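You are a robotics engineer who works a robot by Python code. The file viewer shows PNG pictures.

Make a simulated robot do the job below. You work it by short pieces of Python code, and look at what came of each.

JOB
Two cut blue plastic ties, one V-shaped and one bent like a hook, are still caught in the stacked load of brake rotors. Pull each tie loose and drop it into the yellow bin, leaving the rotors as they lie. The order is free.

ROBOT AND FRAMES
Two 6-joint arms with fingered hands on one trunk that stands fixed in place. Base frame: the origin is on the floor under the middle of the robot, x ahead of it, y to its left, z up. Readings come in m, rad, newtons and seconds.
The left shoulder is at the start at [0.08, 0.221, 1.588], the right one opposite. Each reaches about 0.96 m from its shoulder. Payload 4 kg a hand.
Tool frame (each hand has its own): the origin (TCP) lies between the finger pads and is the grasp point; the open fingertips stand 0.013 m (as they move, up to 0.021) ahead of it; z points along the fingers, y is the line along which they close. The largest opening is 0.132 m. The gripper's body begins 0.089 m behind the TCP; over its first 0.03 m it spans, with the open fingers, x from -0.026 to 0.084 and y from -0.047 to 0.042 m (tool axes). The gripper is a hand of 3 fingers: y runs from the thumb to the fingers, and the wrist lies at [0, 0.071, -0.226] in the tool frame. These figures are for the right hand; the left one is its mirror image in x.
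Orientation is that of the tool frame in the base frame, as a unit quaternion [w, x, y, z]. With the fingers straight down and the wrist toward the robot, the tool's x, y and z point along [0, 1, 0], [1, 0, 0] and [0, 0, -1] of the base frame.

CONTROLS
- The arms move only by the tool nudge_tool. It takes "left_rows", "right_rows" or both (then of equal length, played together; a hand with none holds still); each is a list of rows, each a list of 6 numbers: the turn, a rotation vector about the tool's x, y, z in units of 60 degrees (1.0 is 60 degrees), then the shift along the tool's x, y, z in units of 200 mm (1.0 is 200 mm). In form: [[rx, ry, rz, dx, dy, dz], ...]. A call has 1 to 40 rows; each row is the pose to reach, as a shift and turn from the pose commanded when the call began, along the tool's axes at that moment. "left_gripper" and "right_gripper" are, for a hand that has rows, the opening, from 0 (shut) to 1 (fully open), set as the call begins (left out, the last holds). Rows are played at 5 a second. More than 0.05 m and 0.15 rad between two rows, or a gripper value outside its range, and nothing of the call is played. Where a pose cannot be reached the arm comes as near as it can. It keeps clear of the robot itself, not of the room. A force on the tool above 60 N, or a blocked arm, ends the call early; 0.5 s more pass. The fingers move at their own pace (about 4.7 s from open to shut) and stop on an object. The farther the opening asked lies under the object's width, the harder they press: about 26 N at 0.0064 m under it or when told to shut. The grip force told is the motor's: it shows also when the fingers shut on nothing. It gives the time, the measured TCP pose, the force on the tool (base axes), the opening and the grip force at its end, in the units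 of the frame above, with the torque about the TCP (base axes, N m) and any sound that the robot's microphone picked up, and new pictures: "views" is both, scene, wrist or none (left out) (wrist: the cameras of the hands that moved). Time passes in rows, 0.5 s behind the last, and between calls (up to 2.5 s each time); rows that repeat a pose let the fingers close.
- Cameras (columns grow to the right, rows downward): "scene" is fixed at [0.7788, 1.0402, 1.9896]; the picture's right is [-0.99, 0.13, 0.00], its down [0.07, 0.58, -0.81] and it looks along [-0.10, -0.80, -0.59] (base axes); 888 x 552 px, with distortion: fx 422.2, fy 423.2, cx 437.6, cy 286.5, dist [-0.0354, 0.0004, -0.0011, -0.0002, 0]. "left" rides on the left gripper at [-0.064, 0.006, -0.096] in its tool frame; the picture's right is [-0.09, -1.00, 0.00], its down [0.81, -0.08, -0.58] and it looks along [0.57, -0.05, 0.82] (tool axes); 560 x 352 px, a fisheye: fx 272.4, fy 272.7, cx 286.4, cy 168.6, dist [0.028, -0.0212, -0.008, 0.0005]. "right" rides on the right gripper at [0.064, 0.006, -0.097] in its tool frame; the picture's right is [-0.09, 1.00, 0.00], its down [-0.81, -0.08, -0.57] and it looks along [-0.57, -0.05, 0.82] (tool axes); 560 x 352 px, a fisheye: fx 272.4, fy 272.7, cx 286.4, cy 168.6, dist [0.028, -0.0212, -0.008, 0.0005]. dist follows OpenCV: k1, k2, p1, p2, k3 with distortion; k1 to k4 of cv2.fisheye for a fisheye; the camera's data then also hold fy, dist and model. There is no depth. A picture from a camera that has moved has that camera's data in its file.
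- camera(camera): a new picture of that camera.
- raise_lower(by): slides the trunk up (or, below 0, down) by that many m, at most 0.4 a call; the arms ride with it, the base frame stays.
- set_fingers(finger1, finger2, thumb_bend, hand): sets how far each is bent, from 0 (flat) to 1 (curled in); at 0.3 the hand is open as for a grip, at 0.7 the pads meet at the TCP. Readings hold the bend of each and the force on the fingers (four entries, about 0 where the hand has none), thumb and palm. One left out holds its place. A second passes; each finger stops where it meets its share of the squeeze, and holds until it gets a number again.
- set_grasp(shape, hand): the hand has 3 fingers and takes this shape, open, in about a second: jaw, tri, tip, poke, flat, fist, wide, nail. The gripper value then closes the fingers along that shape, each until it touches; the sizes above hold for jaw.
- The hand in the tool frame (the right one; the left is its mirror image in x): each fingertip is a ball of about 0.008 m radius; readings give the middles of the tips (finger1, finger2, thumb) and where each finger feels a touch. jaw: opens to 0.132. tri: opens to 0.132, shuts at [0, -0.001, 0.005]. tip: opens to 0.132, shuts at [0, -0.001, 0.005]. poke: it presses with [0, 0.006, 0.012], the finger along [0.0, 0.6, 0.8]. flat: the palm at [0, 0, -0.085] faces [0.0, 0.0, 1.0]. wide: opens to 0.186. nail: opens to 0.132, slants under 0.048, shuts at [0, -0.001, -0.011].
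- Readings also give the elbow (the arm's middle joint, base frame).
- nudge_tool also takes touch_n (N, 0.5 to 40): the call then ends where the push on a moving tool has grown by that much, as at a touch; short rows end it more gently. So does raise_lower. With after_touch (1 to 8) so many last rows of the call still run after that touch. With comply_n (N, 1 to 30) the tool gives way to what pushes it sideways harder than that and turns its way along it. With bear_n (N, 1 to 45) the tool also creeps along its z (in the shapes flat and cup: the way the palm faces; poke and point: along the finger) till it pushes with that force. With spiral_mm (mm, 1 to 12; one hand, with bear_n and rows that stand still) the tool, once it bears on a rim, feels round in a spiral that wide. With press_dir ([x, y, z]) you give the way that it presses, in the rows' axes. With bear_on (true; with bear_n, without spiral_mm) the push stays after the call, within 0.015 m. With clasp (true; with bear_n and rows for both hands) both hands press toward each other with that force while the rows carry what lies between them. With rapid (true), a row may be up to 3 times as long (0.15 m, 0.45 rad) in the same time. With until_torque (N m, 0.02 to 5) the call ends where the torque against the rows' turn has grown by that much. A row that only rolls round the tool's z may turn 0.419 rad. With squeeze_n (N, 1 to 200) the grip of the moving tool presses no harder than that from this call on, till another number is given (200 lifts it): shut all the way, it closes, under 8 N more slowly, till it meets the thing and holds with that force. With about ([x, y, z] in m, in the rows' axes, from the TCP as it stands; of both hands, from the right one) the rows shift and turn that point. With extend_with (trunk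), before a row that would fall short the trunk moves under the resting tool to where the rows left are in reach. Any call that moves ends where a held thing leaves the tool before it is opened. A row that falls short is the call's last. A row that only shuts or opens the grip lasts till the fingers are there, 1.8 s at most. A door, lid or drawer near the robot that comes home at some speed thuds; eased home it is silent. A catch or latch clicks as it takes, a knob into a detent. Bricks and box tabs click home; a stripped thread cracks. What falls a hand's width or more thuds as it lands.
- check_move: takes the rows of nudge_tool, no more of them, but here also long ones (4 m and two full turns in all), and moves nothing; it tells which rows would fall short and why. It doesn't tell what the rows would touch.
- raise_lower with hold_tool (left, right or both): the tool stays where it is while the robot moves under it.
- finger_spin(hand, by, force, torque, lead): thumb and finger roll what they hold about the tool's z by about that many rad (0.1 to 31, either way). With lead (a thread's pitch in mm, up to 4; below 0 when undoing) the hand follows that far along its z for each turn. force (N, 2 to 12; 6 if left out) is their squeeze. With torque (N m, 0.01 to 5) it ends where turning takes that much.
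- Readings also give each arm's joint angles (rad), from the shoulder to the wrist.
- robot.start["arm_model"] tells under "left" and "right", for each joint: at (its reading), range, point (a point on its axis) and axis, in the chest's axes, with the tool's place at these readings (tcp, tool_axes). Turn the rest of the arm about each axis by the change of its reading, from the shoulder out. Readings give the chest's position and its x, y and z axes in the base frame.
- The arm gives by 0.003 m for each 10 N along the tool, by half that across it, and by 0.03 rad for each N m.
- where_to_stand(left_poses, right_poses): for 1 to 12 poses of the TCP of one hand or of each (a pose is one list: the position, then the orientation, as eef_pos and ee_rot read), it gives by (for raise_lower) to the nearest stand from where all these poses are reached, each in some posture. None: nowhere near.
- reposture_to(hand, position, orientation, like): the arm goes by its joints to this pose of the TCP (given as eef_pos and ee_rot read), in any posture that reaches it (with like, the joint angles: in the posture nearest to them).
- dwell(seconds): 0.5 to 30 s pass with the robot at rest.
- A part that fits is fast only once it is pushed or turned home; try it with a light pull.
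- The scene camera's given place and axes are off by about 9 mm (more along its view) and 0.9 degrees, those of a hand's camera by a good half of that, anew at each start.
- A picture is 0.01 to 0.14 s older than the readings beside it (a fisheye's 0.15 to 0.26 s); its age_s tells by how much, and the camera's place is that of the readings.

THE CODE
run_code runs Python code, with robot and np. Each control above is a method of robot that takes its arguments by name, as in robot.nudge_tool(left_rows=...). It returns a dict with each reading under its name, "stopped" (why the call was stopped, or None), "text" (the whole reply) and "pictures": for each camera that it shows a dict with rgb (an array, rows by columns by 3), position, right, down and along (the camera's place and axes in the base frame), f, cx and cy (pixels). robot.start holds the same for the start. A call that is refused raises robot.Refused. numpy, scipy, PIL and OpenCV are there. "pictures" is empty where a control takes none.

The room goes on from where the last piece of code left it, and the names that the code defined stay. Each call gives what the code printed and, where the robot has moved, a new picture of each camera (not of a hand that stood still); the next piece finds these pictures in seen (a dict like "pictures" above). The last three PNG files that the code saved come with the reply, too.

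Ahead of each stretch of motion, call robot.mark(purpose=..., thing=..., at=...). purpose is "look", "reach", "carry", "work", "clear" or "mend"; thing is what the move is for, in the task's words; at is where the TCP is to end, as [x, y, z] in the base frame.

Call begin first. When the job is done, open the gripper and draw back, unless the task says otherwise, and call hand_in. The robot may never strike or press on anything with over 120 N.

Request:
begin()

```text
The code runs in /workdir/runs/start0.
t: 0.0
left_eef_pos: [0.5329, 0.6872, 1.1973]
left_ee_rot: [-0.003, 0.686, 0.685, 0.247]
left_ft_force: [0.4, 0.4, 0.5]
left_wrist_torque: [0.04, -0.02, -0.01]
left_finger_gap: 0.1321
left_grip_force: 0.0
left_shape: jaw
left_bend: [0.3, 0.3, 0.3]
left_finger forces: [0.0, 0.0, 0.1, 0.0, 0.0, 0.0]
left_fingertips: [[-0.0118, 0.0745, 0.0048], [0.0122, 0.0743, 0.0054], [-0.0003, -0.0751, 0.004]]
left_joint angles: [0.716, 0.648, 0.0, 1.358, -0.531, -2.014, -0.822]
left_elbow: [0.275, 0.3882, 1.3117]
right_eef_pos: [0.2754, -0.1997, 1.6879]
right_ee_rot: [0.0, 0.707, 0.707, -0.001]
right_ft_force: [0.1, -0.9, -0.6]
right_wrist_torque: [-0.02, 0.02, -0.02]
right_finger_gap: 0.1319
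right_grip_force: 0.0
right_shape: jaw
right_bend: [0.3, 0.3, 0.3]
right_finger forces: [0.1, 0.0, 0.1, 0.0, 0.0, 0.0]
right_fingertips: [[0.0117, 0.0739, 0.0051], [-0.0123, 0.0741, 0.0049], [-0.0001, -0.0752, 0.0038]]
right_joint angles: [-0.075, 1.478, 0.0, 2.117, -0.052, 1.993, 0.037]
right_elbow: [0.4548, -0.1944, 1.5912]
trunk travel left (down, up): [-0.84, 0.0]
chest position: [0.0036, 0.0028, 1.5876]
chest axes: [[1.0, -0.0002, -0.003], [0.0002, 1.0, -0.0012], [0.003, 0.0012, 1.0]]
at 0 s; pictures: scene, right, left
```

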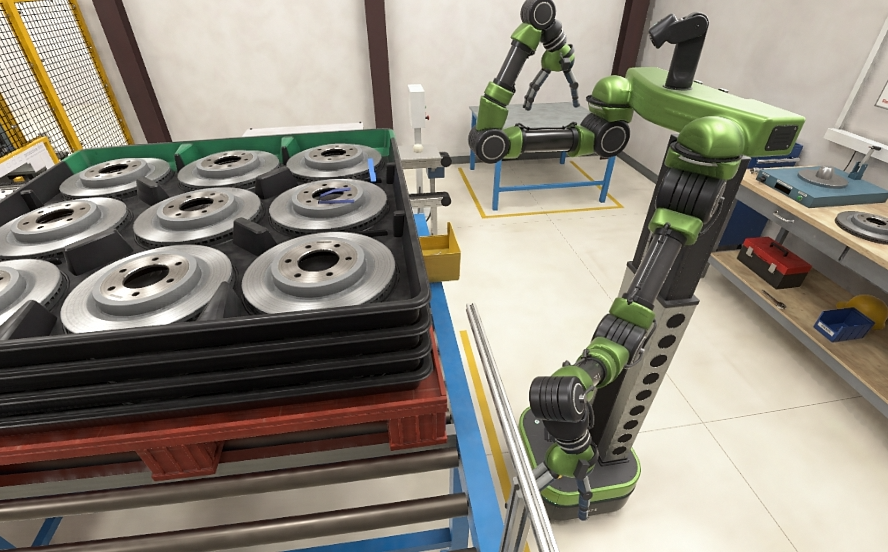

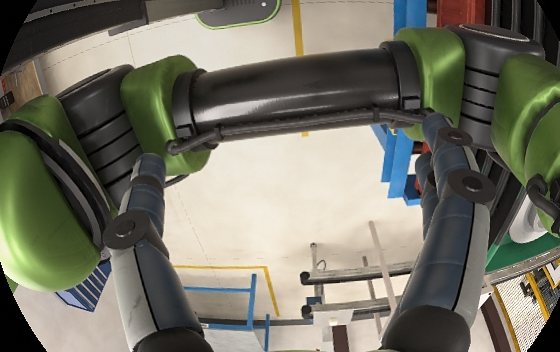

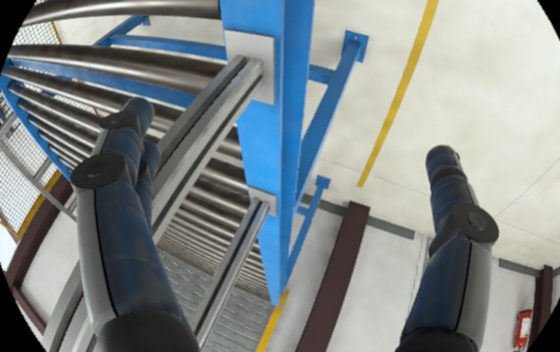

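```python
from PIL import Image
import cv2
print(robot.start.keys())
P=robot.start['pictures']
for k,v in P.items(): print(k,{a:b for a,b in v.items() if a!='rgb'})
print(robot.start['arm_model'])
def zoom(pic,box,s,name):
    im=Image.fromarray(pic['rgb']).crop(box)
    im=im.resize((im.width*s,im.height*s),Image.BICUBIC); im.save(name)
zoom(P['scene'],(270,130,470,300),6,'a.png')
zoom(P['scene'],(300,145,400,225),12,'b.png')
zoom(P['scene'],(0,0,888,552),2,'c.png')
```

```text
dict_keys(['stopped', 'text', 't', 'left_eef_pos', 'left_ee_rot', 'left_ft_force', 'left_wrist_torque', 'left_finger_gap', 'left_grip_force', 'left_shape', 'left_bend', 'left_finger forces', 'left_fingertips', 'left_joint angles', 'left_elbow', 'right_eef_pos', 'right_ee_rot', 'right_ft_force', 'right_wrist_torque', 'right_finger_gap', 'right_grip_force', 'right_shape', 'right_bend', 'right_finger forces', 'right_fingertips', 'right_joint angles', 'right_elbow', 'trunk travel left (down, up)', 'chest position', 'chest axes', 'pictures', 'arm_model'])
scene {'position': array([0.7788, 1.0402, 1.9896]), 'right': array([-0.9918,  0.1277,  0.    ]), 'down': array([ 0.075 ,  0.582 , -0.8097]), 'along': array([-0.1034, -0.8031, -0.5868]), 'f': 422.2, 'cx': 437.6, 'cy': 286.5, 'fy': 423.2, 'dist': array([-0.0354,  0.0004, -0.0011, -0.0002,  0.    ]), 'model': 'radial', 'age_s': 0.05}
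right {'position': array([ 0.2819, -0.1358,  1.7847]), 'right': array([ 9.957e-01, -9.310e-02, -6.000e-04]), 'down': array([-0.0758, -0.8147,  0.5749]), 'along': array([-0.0541, -0.5723, -0.8182]), 'f': 272.4, 'cx': 286.4, 'cy': 168.6, 'fy': 272.7, 'dist': array([ 0.028 , -0.0212, -0.008 ,  0.0005]), 'model': 'fisheye', 'age_s': 0.213}
left {'position': array([0.5086, 0.5942, 1.2632]), 'right': array([-0.931 , -0.0244, -0.3642]), 'down': array([-0.3122,  0.5703,  0.7598]), 'along': array([ 0.1892,  0.8211, -0.5385]), 'f': 272.4, 'cx': 286.4, 'cy': 168.6, 'fy': 272.7, 'dist': array([ 0.028 , -0.0212, -0.008 ,  0.0005]), 'model': 'fisheye', 'age_s': 0.224}
{'left': {'at': [0.71628, 0.64734, 0.0, 1.35839, -0.53023, -2.01394, -0.8217], 'range': [[-1.8675, 1.8675], [-1.15192, 2.16421], [0.0, 0.0], [0.03491, 2.56563], [-2.86234, 2.86234], [-2.00713, 2.00713], [-3.00197, 3.00197]], 'point': [[0.075, 0.2188, 0.1042], [0.0753, 0.219, 0.0006], [0.1267, 0.2636, -0.0889], [0.2695, 0.3876, -0.2748], [0.3564, 0.4633, -0.2628], [0.5152, 0.6017, -0.1641], [0.4912, 0.6231, -0.2263]], 'axis': [[-0.003, -0.0012, 1.0], [0.6566, -0.7543, 0.0011], [0.0, 0.0, 0.0], [0.6566, -0.7543, 0.0011], [-0.6828, -0.5949, -0.4241], [0.7285, -0.5102, -0.4571], [0.3429, -0.3061, 0.8881]], 'slides': [False, False, False, False, False, False, False], 'tcp': [0.5255, 0.6843, -0.3854], 'tool_axes': [[-0.0619, 0.936, 0.3465], [0.9385, -0.0636, 0.3395], [0.3398, 0.3462, -0.8745]]}, 'right': {'at': [-0.07522, 1.4776, 0.0, 2.11656, -0.05306, 1.99369, 0.03613], 'range': [[-1.8675, 1.8675], [-1.15192, 2.16421], [0.0, 0.0], [0.03491, 2.56563], [-2.86234, 2.86234], [-2.00713, 2.00713], [-3.00197, 3.00197]], 'point': [[0.075, -0.2228, 0.1037], [0.0753, -0.2227, 0.0001], [0.187, -0.2143, -0.01], [0.4511, -0.1944, 0.0042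], [0.4371, -0.1955, 0.1191], [0.335, -0.2034, 0.328], [0.2903, -0.2033, 0.2741]], 'axis': [[0.003, 0.0012, -1.0], [0.0752, -0.9972, -0.0009], [0.0, 0.0, 0.0], [0.0752, -0.9972, -0.0009], [-0.4388, -0.0339, 0.8979], [0.0275, -0.9993, -0.0243], [-0.6389, 0.0011, -0.7692]], 'slides': [False, False, False, False, False, False, False], 'tcp': [0.2654, -0.2031, 0.102], 'tool_axes': [[0.0002, 1.0, 0.0013], [1.0, -0.0002, 0.005], [0.005, 0.0013, -1.0]]}}
at 0 s; pictures: a.png, b.png, c.png
```

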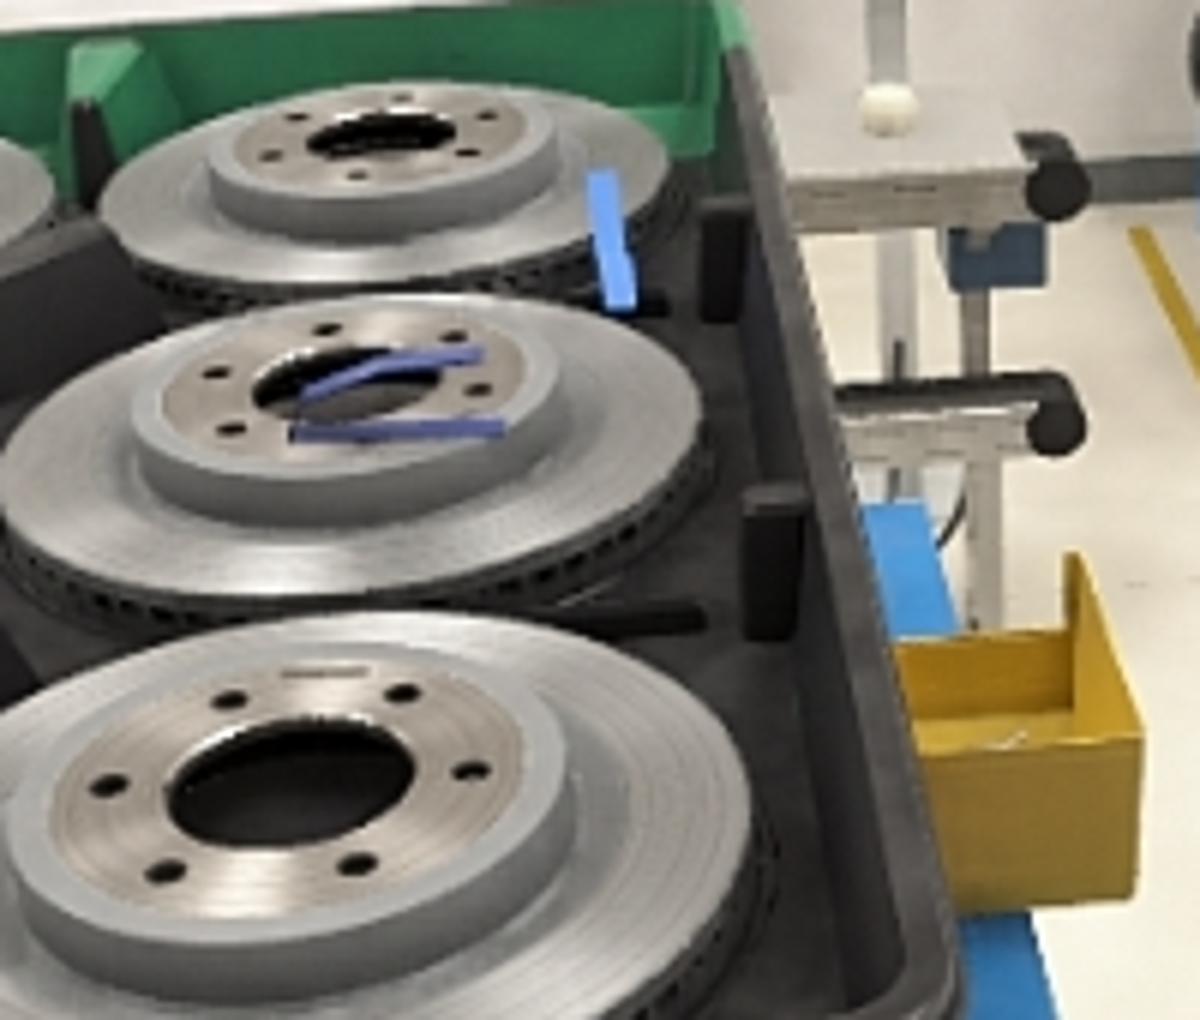

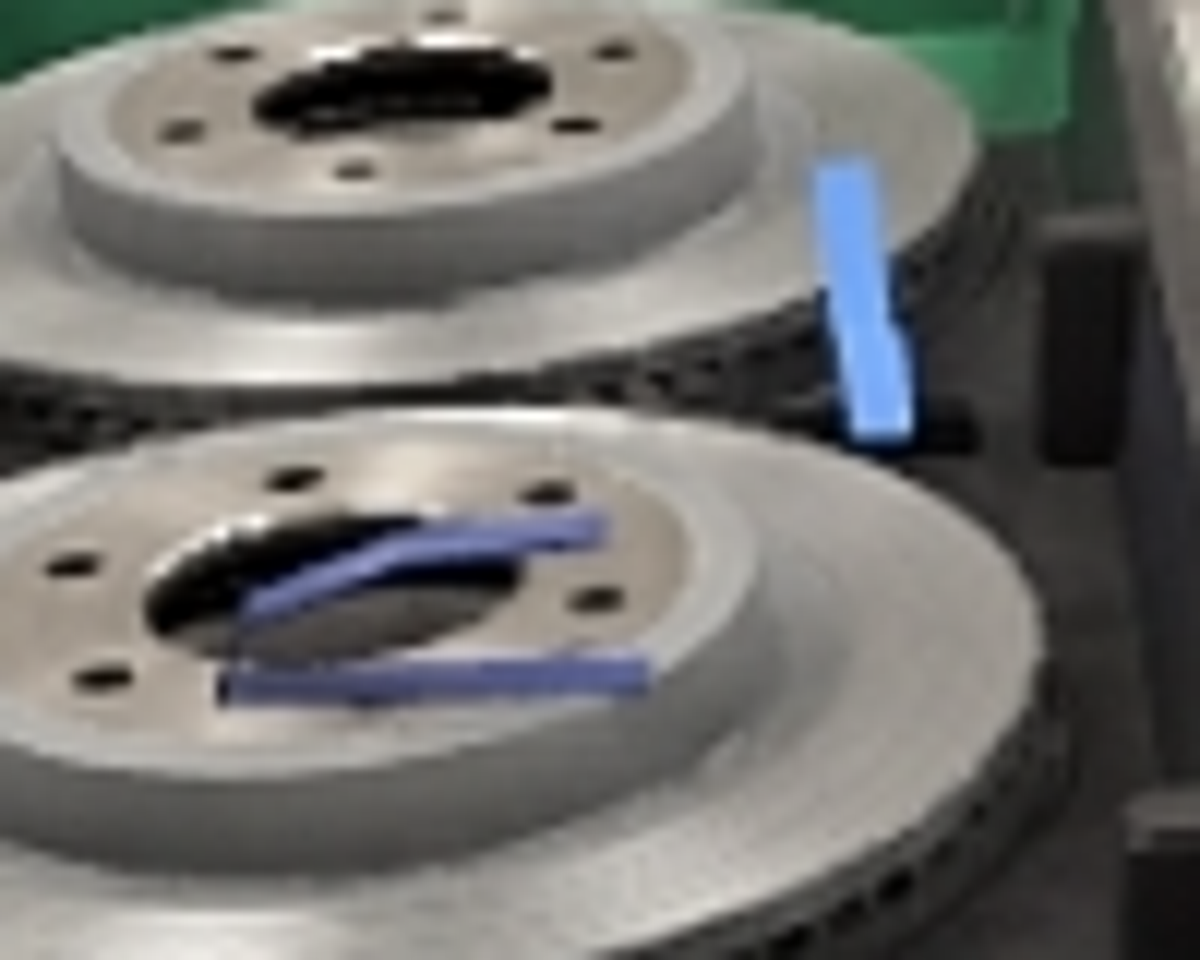

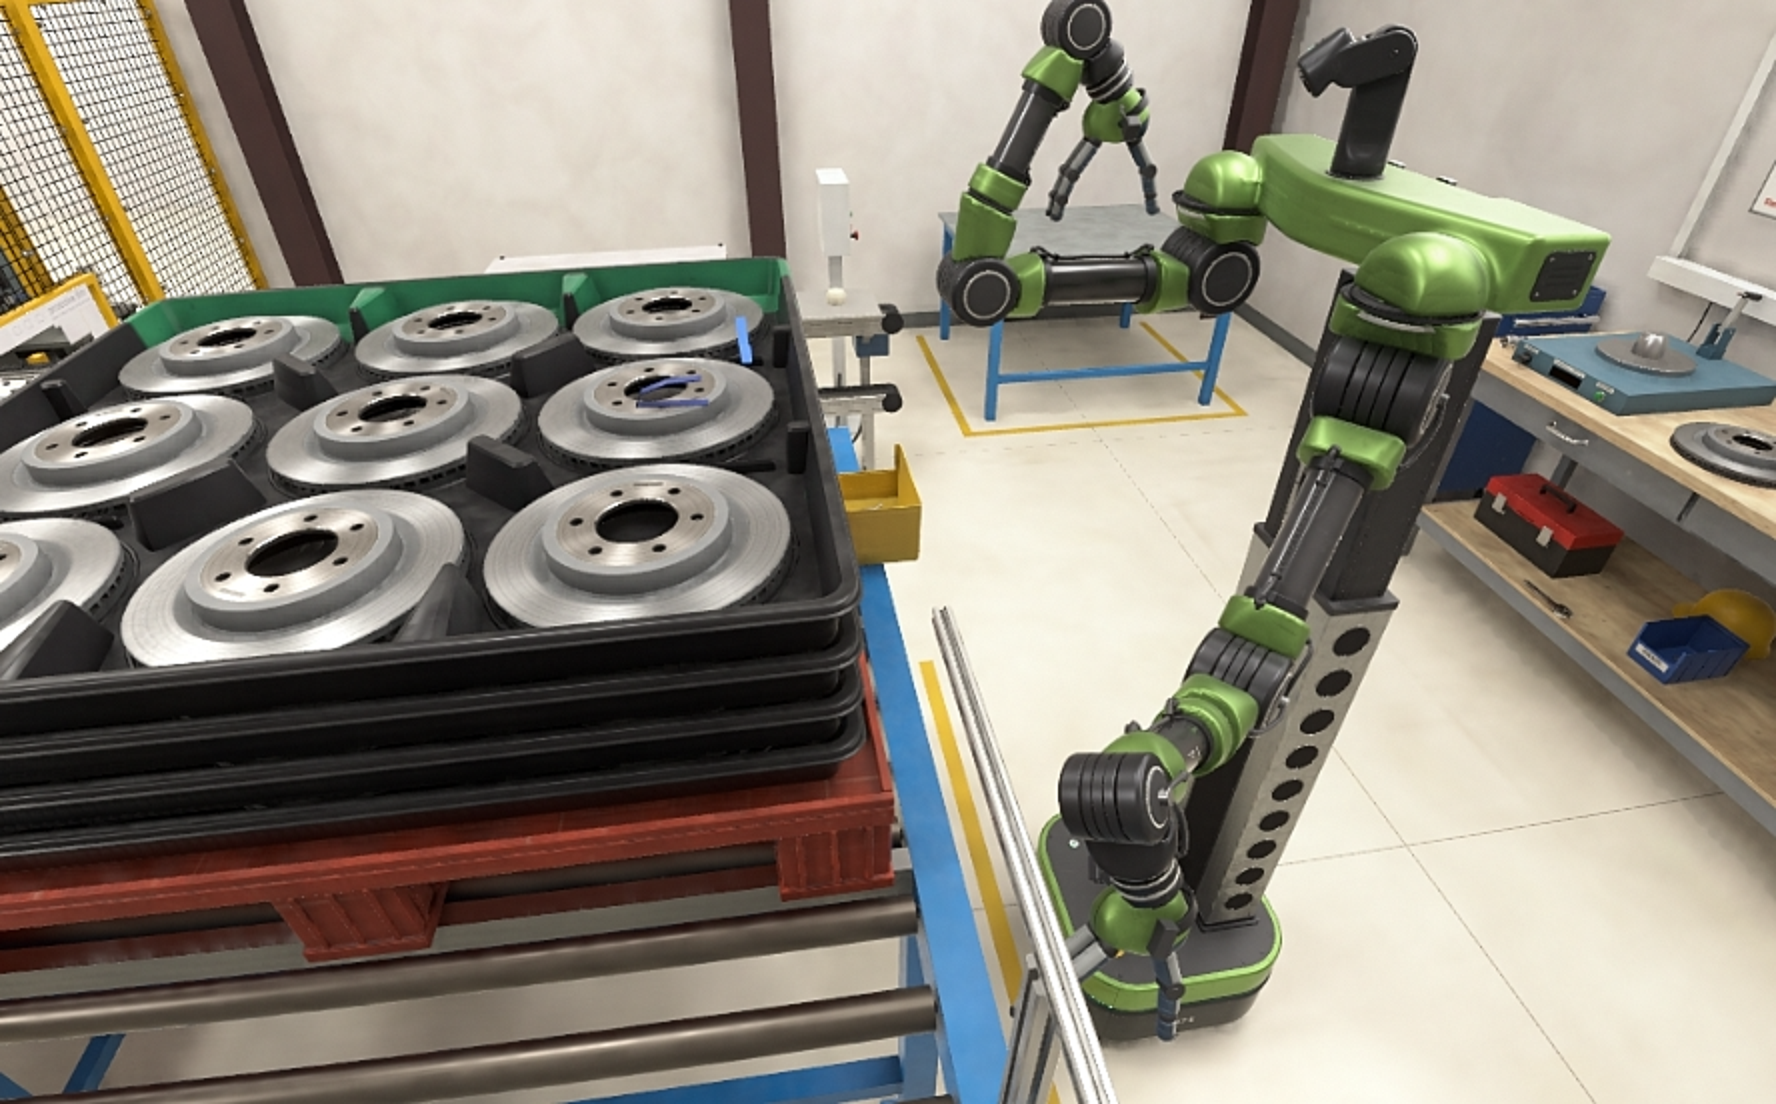

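```python
from scipy.spatial.transform import Rotation as Rot
def Kmat(p): return np.array([[p['f'],0,p['cx']],[0,p.get('fy',p['f']),p['cy']],[0,0,1.]])
def axes(p): return np.array([p['right'],p['down'],p['along']]).T
def ray(p,u,v):
    pt=np.array([[[u,v]]],float)
    if p['model']=='fisheye': n=cv2.fisheye.undistortPoints(pt,Kmat(p),np.array(p['dist'],float))[0,0]
    else: n=cv2.undistortPoints(pt,Kmat(p),np.array(p['dist'],float))[0,0]
    d=axes(p)@np.array([n[0],n[1],1.]); return np.array(p['position']),d/np.linalg.norm(d)
def proj(p,X):
    X=np.atleast_2d(np.array(X,float)); c=(X-p['position'])@axes(p)
    if p['model']=='fisheye': r=cv2.fisheye.projectPoints(c[None],np.zeros(3),np.zeros(3),Kmat(p),np.array(p['dist'],float))[0]
    else: r=cv2.projectPoints(c,np.zeros(3),np.zeros(3),Kmat(p),np.array(p['dist'],float))[0]
    return r.reshape(-1,2)
def onz(p,u,v,z):
    o,d=ray(p,u,v); return o+d*(z-o[2])/d[2]
def tri(*obs):
    A=np.zeros((3,3));b=np.zeros(3);rs=[]
    for p,u,v in obs:
        o,d=ray(p,u,v);M=np.eye(3)-np.outer(d,d);A+=M;b+=M@o;rs.append((o,M))
    X=np.linalg.solve(A,b); return X,[float(np.linalg.norm(M@(X-o))) for o,M in rs]
np.set_printoptions(precision=4,suppress=True)
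S0=P['scene'];R0=P['right'];L0=P['left']
zoom(R0,(280,0,560,352),4,'a.png')
zoom(S0,(370,70,490,300),6,'b.png')
zoom(L0,(0,0,560,352),2,'c.png')
for z in (1.1,1.2,1.25,1.3,1.35):
    print(z,[onz(S0,u,v,z) for u,v in [(318,261),(328,194),(333,153),(241,280),(395,265),(373,181),(429,298),(391,130)]])
```

```text
1.1 [array([ 1.0662, -0.4059,  1.1   ]), array([ 1.0798, -1.0549,  1.1   ]), array([ 1.1013, -1.7054,  1.1   ]), array([ 1.3375, -0.31  ,  1.1   ]), array([ 0.7672, -0.3383,  1.1   ]), array([ 0.8481, -1.1994,  1.1   ]), array([ 0.6602, -0.114 ,  1.1   ]), array([ 0.7125, -2.1721,  1.1   ])]
1.2 [array([ 1.0339, -0.2434,  1.2   ]), array([ 1.046 , -0.8194,  1.2   ]), array([ 1.0651, -1.3968,  1.2   ]), array([ 1.2747, -0.1582,  1.2   ]), array([ 0.7685, -0.1834,  1.2   ]), array([ 0.8403, -0.9476,  1.2   ]), array([0.6735, 0.0157, 1.2   ]), array([ 0.72 , -1.811,  1.2  ])]
1.25 [array([ 1.0177, -0.1621,  1.25  ]), array([ 1.0291, -0.7016,  1.25  ]), array([ 1.047 , -1.2425,  1.25  ]), array([ 1.2433, -0.0823,  1.25  ]), array([ 0.7692, -0.1059,  1.25  ]), array([ 0.8364, -0.8218,  1.25  ]), array([0.6802, 0.0806, 1.25  ]), array([ 0.7237, -1.6305,  1.25  ])]
1.3 [array([ 1.0016, -0.0808,  1.3   ]), array([ 1.0122, -0.5839,  1.3   ]), array([ 1.0288, -1.0882,  1.3   ]), array([ 1.2119, -0.0064,  1.3   ]), array([ 0.7698, -0.0284,  1.3   ]), array([ 0.8325, -0.6959,  1.3   ]), array([0.6869, 0.1455, 1.3   ]), array([ 0.7274, -1.4499,  1.3   ])]
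1.35 [array([0.9854, 0.0005, 1.35  ]), array([ 0.9952, -0.4661,  1.35  ]), array([ 1.0107, -0.9339,  1.35  ]), array([1.1805, 0.0695, 1.35  ]), array([0.7705, 0.0491, 1.35  ]), array([ 0.8287, -0.57  ,  1.35  ]), array([0.6935, 0.2104, 1.35  ]), array([ 0.7312, -1.2694,  1.35  ])]
at 0 s; pictures: a.png, b.png, c.png
```

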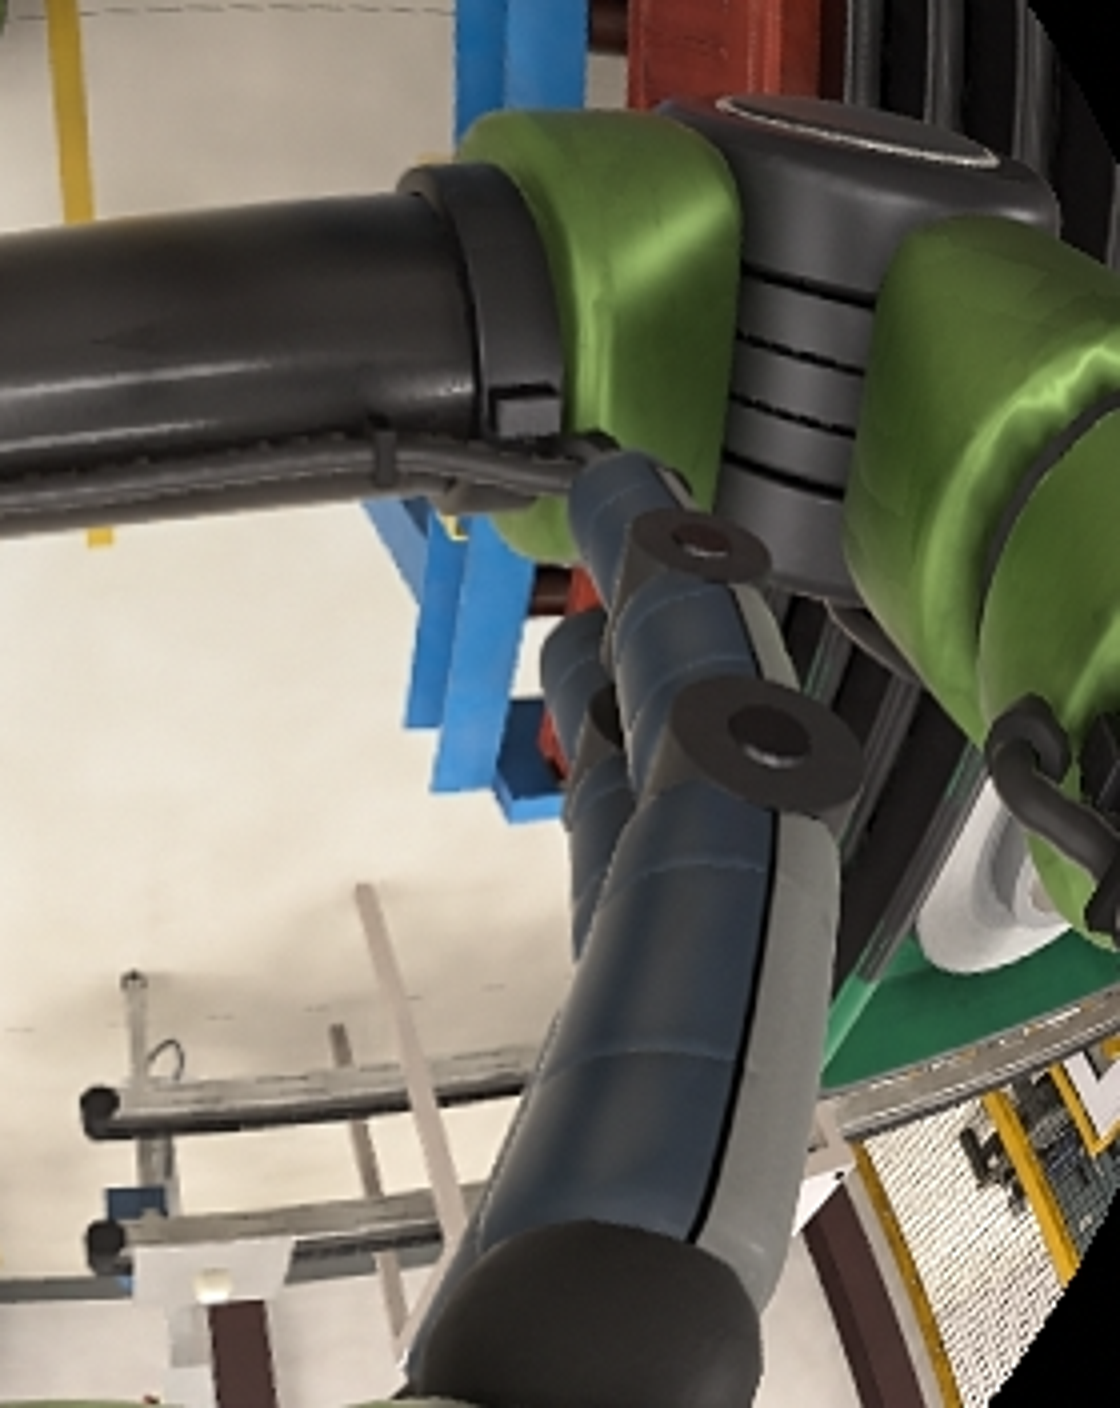

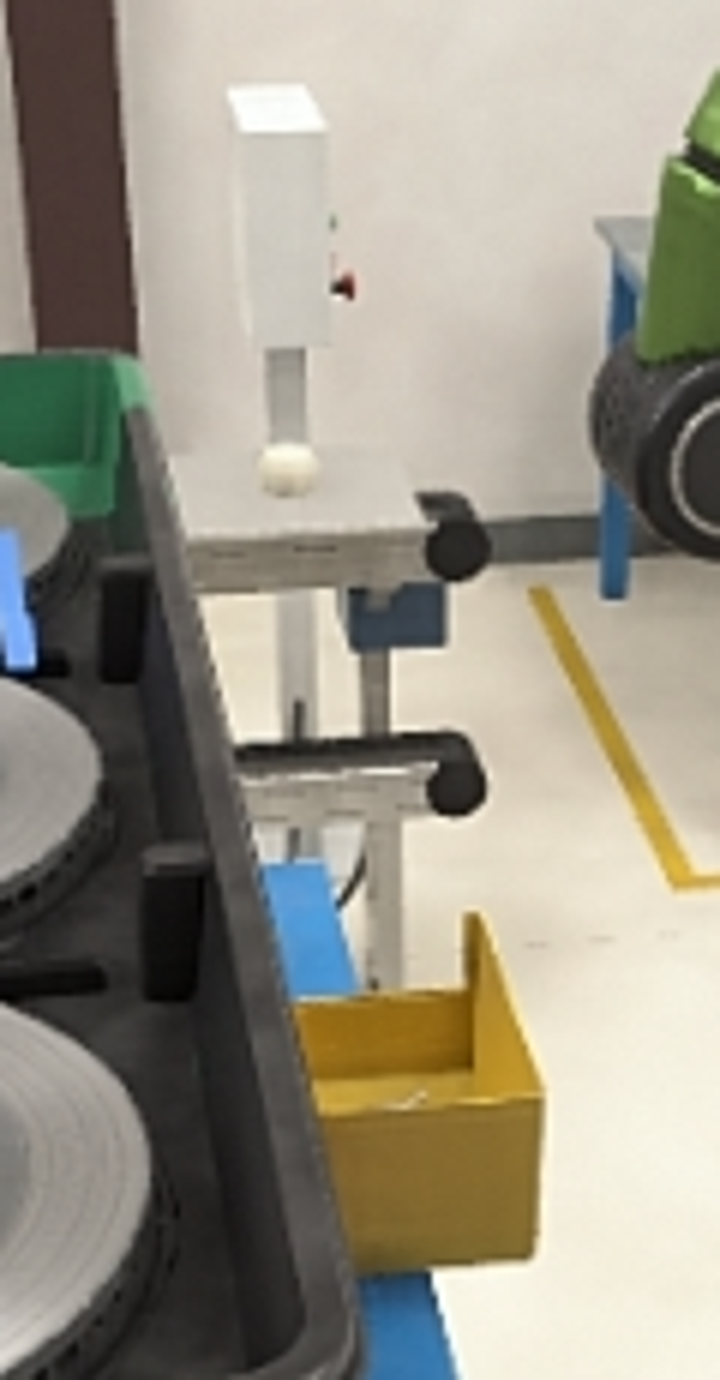

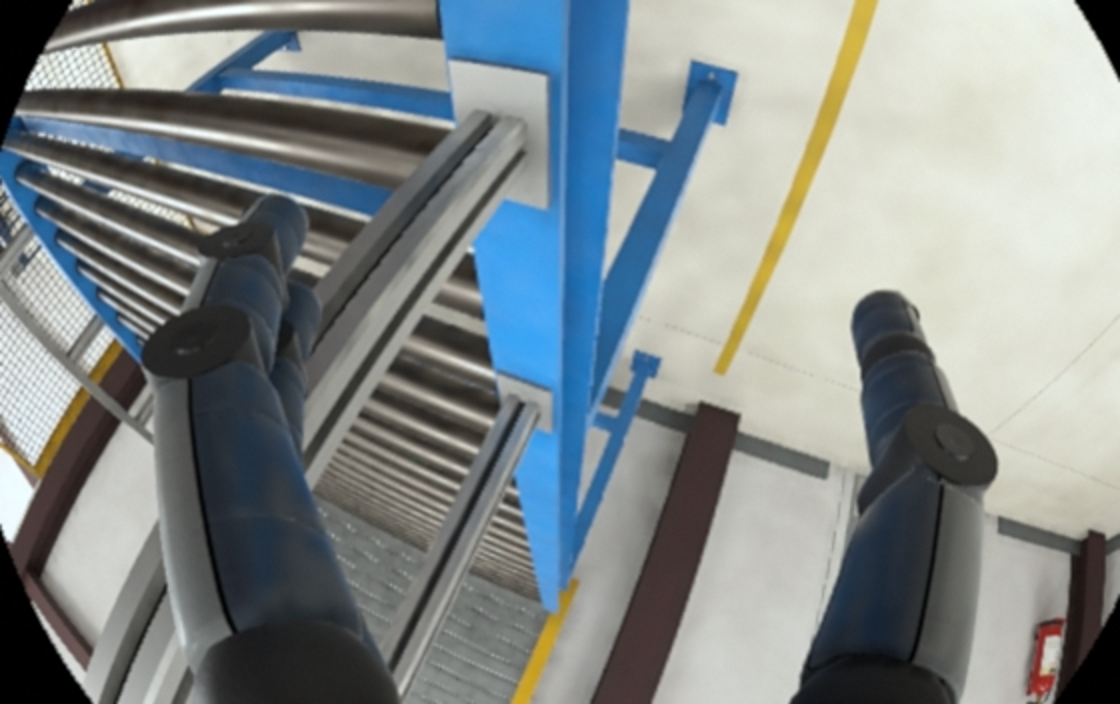

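```python
print('rail',tri((S0,423.7,213.7),(R0,388,197.5)))
print('rim',tri((S0,393,137.5),(R0,495.5,246)))
print('ball',tri((S0,418.2,148.3),(R0,332.7,321.2)))
print('knob',tri((S0,446,201),(R0,305,278)))
for z in (1.35,1.4,1.45,1.5):
    print(z,[onz(S0,u,v,z) for u,v in [(318,261),(328,194),(333,153),(241,280),(395,265),(373,181),(429,298),(391,130)]])
for z in (0.9,0.95,1.0,1.05,1.1,1.15):
    print(z,[onz(S0,u,v,z) for u,v in [(460,253),(459,279),(448.5,235),(449,222),(441,282),(423.7,213.7),(500,520)]])
```

```text
rail (array([ 0.6013, -0.8081,  1.0699]), [0.010118406366109747, 0.01011840636610972])
rim (array([ 0.7353, -0.6178,  1.4916]), [0.01046866629845475, 0.010468666298454223])
ball (array([ 0.4788, -2.4645,  0.8405]), [0.02311789153288134, 0.023117891532881497])
knob (array([ 0.257 , -2.3534,  0.4154]), [0.013768270250829107, 0.013768270250828857])
1.35 [array([0.9854, 0.0005, 1.35  ]), array([ 0.9952, -0.4661,  1.35  ]), array([ 1.0107, -0.9339,  1.35  ]), array([1.1805, 0.0695, 1.35  ]), array([0.7705, 0.0491, 1.35  ]), array([ 0.8287, -0.57  ,  1.35  ]), array([0.6935, 0.2104, 1.35  ]), array([ 0.7312, -1.2694,  1.35  ])]
1.4 [array([0.9693, 0.0818, 1.4   ]), array([ 0.9783, -0.3484,  1.4   ]), array([ 0.9926, -0.7795,  1.4   ]), array([1.1491, 0.1454, 1.4   ]), array([0.7711, 0.1266, 1.4   ]), array([ 0.8248, -0.4441,  1.4   ]), array([0.7002, 0.2752, 1.4   ]), array([ 0.7349, -1.0888,  1.4   ])]
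1.45 [array([0.9531, 0.163 , 1.45  ]), array([ 0.9614, -0.2306,  1.45  ]), array([ 0.9744, -0.6252,  1.45  ]), array([1.1177, 0.2212, 1.45  ]), array([0.7718, 0.204 , 1.45  ]), array([ 0.8209, -0.3182,  1.45  ]), array([0.7069, 0.3401, 1.45  ]), array([ 0.7386, -0.9083,  1.45  ])]
1.5 [array([0.937 , 0.2443, 1.5   ]), array([ 0.9445, -0.1129,  1.5   ]), array([ 0.9563, -0.4709,  1.5   ]), array([1.0863, 0.2971, 1.5   ]), array([0.7724, 0.2815, 1.5   ]), array([ 0.817 , -0.1924,  1.5   ]), array([0.7135, 0.405 , 1.5   ]), array([ 0.7423, -0.7277,  1.5   ])]
0.9 [array([ 0.4412, -0.7158,  0.9   ]), array([ 0.4838, -0.4957,  0.9   ]), array([ 0.4705, -0.9027,  0.9   ]), array([ 0.4457, -1.0489,  0.9   ]), array([ 0.5674, -0.483 ,  0.9   ]), array([ 0.5751, -1.1696,  0.9   ]), array([0.5587, 0.5599, 0.9   ])]
0.95 [array([ 0.4567, -0.6352,  0.95  ]), array([ 0.4973, -0.4252,  0.95  ]), array([ 0.4847, -0.8136,  0.95  ]), array([ 0.461, -0.953,  0.95 ]), array([ 0.5771, -0.4131,  0.95  ]), array([ 0.5845, -1.0682,  0.95  ]), array([0.5688, 0.5819, 0.95  ])]
1.0 [array([ 0.4722, -0.5547,  1.    ]), array([ 0.5108, -0.3548,  1.    ]), array([ 0.4988, -0.7244,  1.    ]), array([ 0.4763, -0.8572,  1.    ]), array([ 0.5868, -0.3432,  1.    ]), array([ 0.5938, -0.9668,  1.    ]), array([0.5789, 0.604 , 1.    ])]
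1.05 [array([ 0.4876, -0.4741,  1.05  ]), array([ 0.5244, -0.2843,  1.05  ]), array([ 0.513 , -0.6353,  1.05  ]), array([ 0.4916, -0.7613,  1.05  ]), array([ 0.5965, -0.2733,  1.05  ]), array([ 0.6032, -0.8654,  1.05  ]), array([0.589, 0.626, 1.05 ])]
1.1 [array([ 0.5031, -0.3935,  1.1   ]), array([ 0.5379, -0.2138,  1.1   ]), array([ 0.5271, -0.5461,  1.1   ]), array([ 0.5069, -0.6654,  1.1   ]), array([ 0.6062, -0.2034,  1.1   ]), array([ 0.6125, -0.764 ,  1.1   ]), array([0.5991, 0.648 , 1.1   ])]
1.15 [array([ 0.5186, -0.3129,  1.15  ]), array([ 0.5515, -0.1433,  1.15  ]), array([ 0.5412, -0.457 ,  1.15  ]), array([ 0.5222, -0.5696,  1.15  ]), array([ 0.6159, -0.1335,  1.15  ]), array([ 0.6219, -0.6626,  1.15  ]), array([0.6092, 0.6701, 1.15  ])]
at 0 s; pictures: none, as the robot has not moved
```

```python
from scipy.optimize import least_squares
AM=robot.start['arm_model']
CP=np.array(robot.start['chest position']);CA=np.array(robot.start['chest axes']).T
def fk(q,hand='right',full=False,cp=None):
    m=AM[hand];R=np.eye(3);t=np.zeros(3);pts=[]
    cp=CP if cp is None else cp
    for i in range(7):
        a=np.array(m['axis'][i]);p=np.array(m['point'][i])
        pts.append(cp+CA@(R@p+t))
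        if np.linalg.norm(a)<.5: continue
        Ri=Rot.from_rotvec(a/np.linalg.norm(a)*(q[i]-m['at'][i])).as_matrix()
        t=R@(p-Ri@p)+t;R=R@Ri
    X=cp+CA@(R@np.array(m['tcp'])+t);T=CA@R@np.array(m['tool_axes']).T
    return (X,T,np.array(pts)) if full else (X,T)
IDX=[0,1,3,4,5,6]
def ik(X,T,q0,hand='right',cp=None):
    rg=np.array(AM[hand]['range'])[IDX]
    def ex(v): q=np.zeros(7);q[IDX]=v;return q
    def f(v):
        x,t=fk(ex(v),hand,cp=cp);return np.r_[x-X,0.2*Rot.from_matrix(t@T.T).as_rotvec()]
    v0=np.clip(np.array(q0)[IDX],rg[:,0]+1e-3,rg[:,1]-1e-3)
    r=least_squares(f,v0,bounds=(rg[:,0],rg[:,1]));return ex(r.x),np.linalg.norm(r.fun)
def q2R(q): return Rot.from_quat([q[1],q[2],q[3],q[0]]).as_matrix()
def R2q(R): q=Rot.from_matrix(R).as_quat();return [q[3],q[0],q[1],q[2]]
def frame(z,y):
    z=np.array(z,float);z/=np.linalg.norm(z);y=np.array(y,float);y-=z*(y@z);y/=np.linalg.norm(y);return np.array([np.cross(y,z),y,z]).T
q0=np.array(robot.start['right_joint angles'])
print(fk(q0,full=True))
for X in ([0.82,-0.33,1.49],[0.90,-0.15,1.48],[0.93,-0.15,1.48]):
  for tilt in (0,15,30,45,60):
    z=[np.sin(np.radians(tilt)),0,-np.cos(np.radians(tilt))]
    for nm,y in (('+x',[1,0,0]),('+y',[0,1,0]),('-y',[0,-1,0]),('-x',[-1,0,0])):
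        best=None
        for j6 in (-2,0,2):
            q,e=ik(np.array(X),frame(z,y),[0,1.5,0,0.8,0,1,j6])
            if best is None or e<best[1]-1e-5: best=(q,e)
        print(X,tilt,nm,best[0].round(2),round(best[1],4))
```

```text
(array([ 0.269 , -0.2005,  1.6891]), array([[ 0.0003,  1.    ,  0.0022],
       [ 1.    , -0.0003, -0.0009],
       [-0.0009,  0.0022, -1.    ]]), array([[ 0.0789, -0.2199,  1.6913],
       [ 0.0789, -0.2199,  1.5877],
       [ 0.1905, -0.2116,  1.5773],
       [ 0.4547, -0.1918,  1.5908],
       [ 0.4409, -0.1927,  1.7058],
       [ 0.3393, -0.2004,  1.9149],
       [ 0.2944, -0.2004,  1.8611]]))
[0.82, -0.33, 1.49] 0 +x [0.1  1.71 0.   0.03 2.86 2.01 2.87] 0.0941
[0.82, -0.33, 1.49] 0 +y [0.05 1.64 0.   0.21 2.44 1.68 1.38] 0.0208
[0.82, -0.33, 1.49] 0 -y [ 0.24  1.64  0.    0.21 -2.43  1.82 -1.62] 0.0343
[0.82, -0.33, 1.49] 0 -x [ 0.21  1.38  0.    0.77 -2.86  1.47 -0.18] 0.0284
[0.82, -0.33, 1.49] 15 +x [0.09 1.73 0.   0.03 2.86 2.01 2.91] 0.0563
[0.82, -0.33, 1.49] 15 +y [ 0.06  1.38  0.    0.76 -0.7  -1.77 -1.81] 0.0
[0.82, -0.33, 1.49] 15 -y [ 0.26  1.53  0.    0.43 -2.37  1.83 -1.66] 0.0
[0.82, -0.33, 1.49] 15 -x [ 0.22  1.16  0.    1.2  -2.86  1.41 -0.16] 0.0199
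[0.82, -0.33, 1.49] 30 +x [0.09 1.7  0.   0.12 2.86 2.01 2.93] 0.0482
[0.82, -0.33, 1.49] 30 +y [ 0.06  1.16  0.    1.19 -0.68 -1.74 -1.77] 0.0
[0.82, -0.33, 1.49] 30 -y [ 0.28  1.23  0.    1.03 -2.29  1.85 -1.62] 0.0
[0.82, -0.33, 1.49] 30 -x [ 0.22  0.98  0.    1.47 -2.86  1.24 -0.16] 0.012
[0.82, -0.33, 1.49] 45 +x [0.09 1.53 0.   0.44 2.86 2.01 2.94] 0.0698
[0.82, -0.33, 1.49] 45 +y [ 0.07  0.99  0.    1.46 -0.65 -1.61 -1.66] 0.0
[0.82, -0.33, 1.49] 45 -y [ 0.3   1.04  0.    1.33 -2.24  1.73 -1.71] 0.0
[0.82, -0.33, 1.49] 45 -x [ 0.2   0.81  0.    1.65  0.24 -0.99  2.99] 0.0
[0.82, -0.33, 1.49] 60 +x [ 0.19  1.    0.    1.43  0.08 -2.01 -0.14] 0.0177
[0.82, -0.33, 1.49] 60 +y [ 0.07  0.83  0.    1.63 -0.64 -1.42 -1.5 ] 0.0
[0.82, -0.33, 1.49] 60 -y [ 0.32  0.88  0.    1.51 -2.18  1.56 -1.87] 0.0
[0.82, -0.33, 1.49] 60 -x [ 0.21  0.67  0.    1.73 -2.8   0.67 -0.23] 0.0
[0.9, -0.15, 1.48] 0 +x [-0.03  1.65  0.    0.14 -2.86  2.01 -2.95] 0.1262
[0.9, -0.15, 1.48] 0 +y [-0.17  1.61  0.    0.21  2.45  1.6   1.65] 0.078
[0.9, -0.15, 1.48] 0 -y [ 0.    1.61  0.    0.21 -2.44  1.52 -1.51] 0.0703
[0.9, -0.15, 1.48] 0 -x [-0.14  1.67  0.    0.08  2.86  0.96  0.25] 0.0405
[0.9, -0.15, 1.48] 15 +x [-0.03  1.59  0.    0.27 -2.86  2.   -2.97] 0.0914
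[0.9, -0.15, 1.48] 15 +y [-0.18  1.6   0.    0.21 -0.73 -1.53 -1.37] 0.0405
[0.9, -0.15, 1.48] 15 -y [-0.    1.61  0.    0.21  0.7  -1.45  1.52] 0.0324
[0.9, -0.15, 1.48] 15 -x [-0.13  1.68  0.    0.03  2.86  0.81  0.27] 0.0207
[0.9, -0.15, 1.48] 30 +x [-0.02  1.57  0.    0.32 -2.86  1.91 -3.  ] 0.0647
[0.9, -0.15, 1.48] 30 +y [-0.2   1.59  0.    0.21  2.36  1.46  1.91] 0.0043
[0.9, -0.15, 1.48] 30 -y [ 0.    1.46  0.    0.49 -2.44  1.46 -1.66] 0.0
[0.9, -0.15, 1.48] 30 -x [-0.15  1.14  0.    1.07  2.86  1.    0.19] 0.0198
[0.9, -0.15, 1.48] 45 +x [-0.02  1.42  0.    0.61 -2.86  1.9  -3.  ] 0.0542
[0.9, -0.15, 1.48] 45 +y [-0.21  1.22  0.    0.9   2.3   1.52  1.85] 0.0
[0.9, -0.15, 1.48] 45 -y [ 0.    1.17  0.    1.02 -2.43  1.44 -1.68] 0.0
[0.9, -0.15, 1.48] 45 -x [-0.12  0.95  0.    1.31 -0.18 -0.78 -3.  ] 0.0018
[0.9, -0.15, 1.48] 60 +x [-0.11  1.2   0.    0.98 -0.04 -1.84  0.09] 0.0
[0.9, -0.15, 1.48] 60 +y [-0.22  1.03  0.    1.16 -0.91 -1.38 -1.16] 0.0
[0.9, -0.15, 1.48] 60 -y [ 0.    0.98  0.    1.25 -2.41  1.28 -1.82] 0.0
[0.9, -0.15, 1.48] 60 -x [-0.12  0.81  0.    1.4  -0.25 -0.48 -2.94] 0.0
[0.93, -0.15, 1.48] 0 +x [-0.03  1.61  0.    0.23 -2.86  2.01 -2.95] 0.1439
[0.93, -0.15, 1.48] 0 +y [-0.16  1.61  0.    0.21  2.45  1.52  1.68] 0.097
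[0.93, -0.15, 1.48] 0 -y [-0.    1.6   0.    0.21 -2.44  1.44 -1.54] 0.0896
[0.93, -0.15, 1.48] 0 -x [-0.14  1.64  0.    0.13  2.86  0.9   0.25] 0.0553
[0.93, -0.15, 1.48] 15 +x [-0.02  1.59  0.    0.25 -2.86  1.91 -2.99] 0.1091
[0.93, -0.15, 1.48] 15 +y [-0.17  1.59  0.    0.21 -0.73 -1.45 -1.34] 0.0598
[0.93, -0.15, 1.48] 15 -y [-0.    1.6   0.    0.21  0.7  -1.37  1.48] 0.052
[0.93, -0.15, 1.48] 15 -x [-0.13  1.67  0.    0.03  2.86  0.72  0.27] 0.02
[0.93, -0.15, 1.48] 30 +x [-0.02  1.57  0.    0.28 -2.86  1.81 -3.  ] 0.0791
[0.93, -0.15, 1.48] 30 +y [-0.18  1.58  0.    0.21  2.36  1.38  1.94] 0.024
[0.93, -0.15, 1.48] 30 -y [-0.    1.58  0.    0.21  0.72 -1.29  1.35] 0.0153
[0.93, -0.15, 1.48] 30 -x [-0.11  1.24  0.    0.86 -0.15 -0.88 -3.  ] 0.0033
[0.93, -0.15, 1.48] 45 +x [-0.02  1.5   0.    0.4  -2.86  1.74 -3.  ] 0.0609
[0.93, -0.15, 1.48] 45 +y [-0.2   1.36  0.    0.6   2.3   1.4   1.97] 0.0
[0.93, -0.15, 1.48] 45 -y [ 0.    1.28  0.    0.76 -2.42  1.34 -1.77] 0.0
[0.93, -0.15, 1.48] 45 -x [-0.11  1.03  0.    1.14 -0.17 -0.69 -3.  ] 0.0
[0.93, -0.15, 1.48] 60 +x [-0.1   1.32  0.    0.72 -0.03 -1.7   0.09] 0.0
[0.93, -0.15, 1.48] 60 +y [-0.21  1.12  0.    0.96 -0.92 -1.31 -1.08] 0.0
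[0.93, -0.15, 1.48] 60 -y [ 0.    1.07  0.    1.07 -2.38  1.21 -1.89] 0.0
[0.93, -0.15, 1.48] 60 -x [-0.11  0.89  0.    1.25 -0.28 -0.4  -2.9 ] 0.0
at 0 s; pictures: none, as the robot has not moved
```

```python
def Tt(tilt,yaw=0):
    z=[np.sin(np.radians(tilt)),0,-np.cos(np.radians(tilt))]
    return Rot.from_euler('z',yaw,degrees=True).as_matrix()@frame(z,[0,-1,0])
cur={'X':np.array(robot.start['right_eef_pos']),'T':q2R(robot.start['right_ee_rot'])}
def mkrows(poses,X0=None,T0=None):
    X0=cur['X'] if X0 is None else X0;T0=cur['T'] if T0 is None else T0
    return [list(np.r_[Rot.from_matrix(T0.T@T).as_rotvec()/np.radians(60),T0.T@(X-X0)/0.2]) for X,T in poses]
X1=np.array([0.70,-0.33,1.61]);T1=Tt(50)
q1,e=ik(X1,T1,[0.3,1,0,1.4,-2.3,1.7,-1.7]);print(q1,e)
q1b,e=ik(X1,T1,[0.3,1,0,1.4,0.8,-1.7,1.4]);print(q1b,e)
for tl in (45,50,55,60,65):
    for X in ([0.70,-0.33,1.61],[0.72,-0.33,1.60],[0.74,-0.33,1.59],[0.6,-0.35,1.6],[0.58,-0.35,1.45],[0.58,-0.35,1.3]):
        q,e=ik(np.array(X),Tt(tl),[0.3,1,0,1.4,-2.3,1.7,-1.7]);qb,eb=ik(np.array(X),Tt(tl),[0.3,1,0,1.4,0.8,-1.7,1.4]);print(tl,X,q.round(2),round(e,4),qb.round(2),round(eb,4))
```

```text
[ 0.3833  1.0653  0.      1.7773 -2.0608  1.9618 -1.3791] 2.0517642076496563e-10
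[ 0.3834  1.0651  0.      1.7775  1.0808 -1.9618  1.7624] 1.425801023012623e-10
45 [0.7, -0.33, 1.61] [ 0.38  1.11  0.    1.71 -2.06  2.01 -1.33] 0.0019 [ 0.38  1.11  0.    1.71  1.08 -2.01  1.81] 0.0019
45 [0.72, -0.33, 1.6] [ 0.36  1.11  0.    1.65 -2.1   1.98 -1.39] 0.0 [ 0.36  1.11  0.    1.65  1.04 -1.98  1.75] 0.0
45 [0.74, -0.33, 1.59] [ 0.35  1.11  0.    1.59 -2.13  1.95 -1.44] 0.0 [ 0.35  1.11  0.    1.59  1.01 -1.95  1.7 ] 0.0
45 [0.6, -0.35, 1.6] [ 0.54  0.97  0.    2.05 -1.8   2.01 -1.14] 0.0224 [ 0.54  0.97  0.    2.05  1.34 -2.01  2.  ] 0.0224
45 [0.58, -0.35, 1.45] [ 0.54  0.58  0.    2.2  -1.94  2.01 -1.4 ] 0.0085 [ 0.54  0.58  0.    2.2   1.21 -2.01  1.74] 0.0085
45 [0.58, -0.35, 1.3] [ 0.53  0.27  0.    2.12 -2.09  1.87 -1.78] 0.0 [ 0.53  0.26  0.    2.12  1.05 -1.87  1.36] 0.0
50 [0.7, -0.33, 1.61] [ 0.38  1.07  0.    1.78 -2.06  1.96 -1.38] 0.0 [ 0.38  1.07  0.    1.78  1.08 -1.96  1.76] 0.0
50 [0.72, -0.33, 1.6] [ 0.37  1.06  0.    1.72 -2.1   1.93 -1.43] 0.0 [ 0.37  1.06  0.    1.72  1.05 -1.93  1.71] 0.0
50 [0.74, -0.33, 1.59] [ 0.35  1.06  0.    1.66 -2.13  1.89 -1.49] 0.0 [ 0.35  1.06  0.    1.66  1.02 -1.89  1.65] 0.0
50 [0.6, -0.35, 1.6] [ 0.54  0.95  0.    2.09 -1.82  2.01 -1.2 ] 0.0109 [ 0.54  0.95  0.    2.09  1.32 -2.01  1.95] 0.0108
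50 [0.58, -0.35, 1.45] [ 0.55  0.55  0.    2.23 -1.94  1.99 -1.46] 0.0 [ 0.55  0.55  0.    2.23  1.2  -1.99  1.68] 0.0
50 [0.58, -0.35, 1.3] [ 0.55  0.21  0.    2.14 -2.07  1.81 -1.87] 0.0 [ 0.55  0.21  0.    2.14  1.07 -1.81  1.27] 0.0
55 [0.7, -0.33, 1.61] [ 0.39  1.02  0.    1.84 -2.06  1.9  -1.43] 0.0 [ 0.39  1.02  0.    1.84  1.08 -1.9   1.71] 0.0
55 [0.72, -0.33, 1.6] [ 0.38  1.01  0.    1.78 -2.09  1.87 -1.48] 0.0 [ 0.38  1.01  0.    1.78  1.05 -1.87  1.66] 0.0
55 [0.74, -0.33, 1.59] [ 0.36  1.01  0.    1.72 -2.12  1.83 -1.54] 0.0 [ 0.36  1.01  0.    1.72  1.02 -1.83  1.6 ] 0.0
55 [0.6, -0.35, 1.6] [ 0.54  0.93  0.    2.12 -1.85  2.   -1.25] 0.0 [ 0.54  0.92  0.    2.12  1.29 -2.    1.89] 0.0
55 [0.58, -0.35, 1.45] [ 0.57  0.5   0.    2.26 -1.94  1.92 -1.55] 0.0 [ 0.57  0.5   0.    2.26  1.21 -1.92  1.6 ] 0.0
55 [0.58, -0.35, 1.3] [ 0.57  0.16  0.    2.16 -2.04  1.74 -1.96] 0.0 [ 0.57  0.16  0.    2.16  1.1  -1.74  1.18] 0.0
60 [0.7, -0.33, 1.61] [ 0.4   0.96  0.    1.89 -2.06  1.84 -1.49] 0.0 [ 0.4   0.96  0.    1.89  1.08 -1.84  1.65] 0.0
60 [0.72, -0.33, 1.6] [ 0.39  0.96  0.    1.83 -2.09  1.81 -1.54] 0.0 [ 0.39  0.96  0.    1.83  1.05 -1.81  1.6 ] 0.0
60 [0.74, -0.33, 1.59] [ 0.37  0.96  0.    1.77 -2.11  1.77 -1.59] 0.0 [ 0.37  0.96  0.    1.77  1.03 -1.77  1.55] 0.0
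60 [0.6, -0.35, 1.6] [ 0.55  0.87  0.    2.17 -1.86  1.94 -1.32] 0.0 [ 0.55  0.87  0.    2.17  1.28 -1.94  1.83] 0.0
60 [0.58, -0.35, 1.45] [ 0.58  0.44  0.    2.29 -1.93  1.84 -1.63] 0.0 [ 0.58  0.44  0.    2.29  1.21 -1.84  1.51] 0.0
60 [0.58, -0.35, 1.3] [ 0.58  0.12  0.    2.16 -2.01  1.67 -2.06] 0.0 [ 0.58  0.12  0.    2.16  1.13 -1.67  1.08] 0.0
65 [0.7, -0.33, 1.61] [ 0.41  0.91  0.    1.94 -2.06  1.77 -1.55] 0.0 [ 0.41  0.91  0.    1.94  1.08 -1.77  1.59] 0.0
65 [0.72, -0.33, 1.6] [ 0.39  0.91  0.    1.88 -2.08  1.74 -1.6 ] 0.0 [ 0.39  0.91  0.    1.88  1.06 -1.74  1.54] 0.0
65 [0.74, -0.33, 1.59] [ 0.38  0.91  0.    1.82 -2.1   1.7  -1.65] 0.0 [ 0.38  0.91  0.    1.82  1.04 -1.7   1.49] 0.0
65 [0.6, -0.35, 1.6] [ 0.57  0.82  0.    2.21 -1.86  1.87 -1.39] 0.0 [ 0.57  0.82  0.    2.21  1.28 -1.87  1.75] 0.0
65 [0.58, -0.35, 1.45] [ 0.6   0.38  0.    2.31 -1.92  1.77 -1.73] 0.0 [ 0.6   0.38  0.    2.31  1.22 -1.77  1.41] 0.0
65 [0.58, -0.35, 1.3] [ 0.6   0.07  0.    2.16 -1.97  1.6  -2.16] 0.0 [ 0.6   0.07  0.    2.16  1.17 -1.6   0.98] 0.0
at 0 s; pictures: none, as the robot has not moved
```

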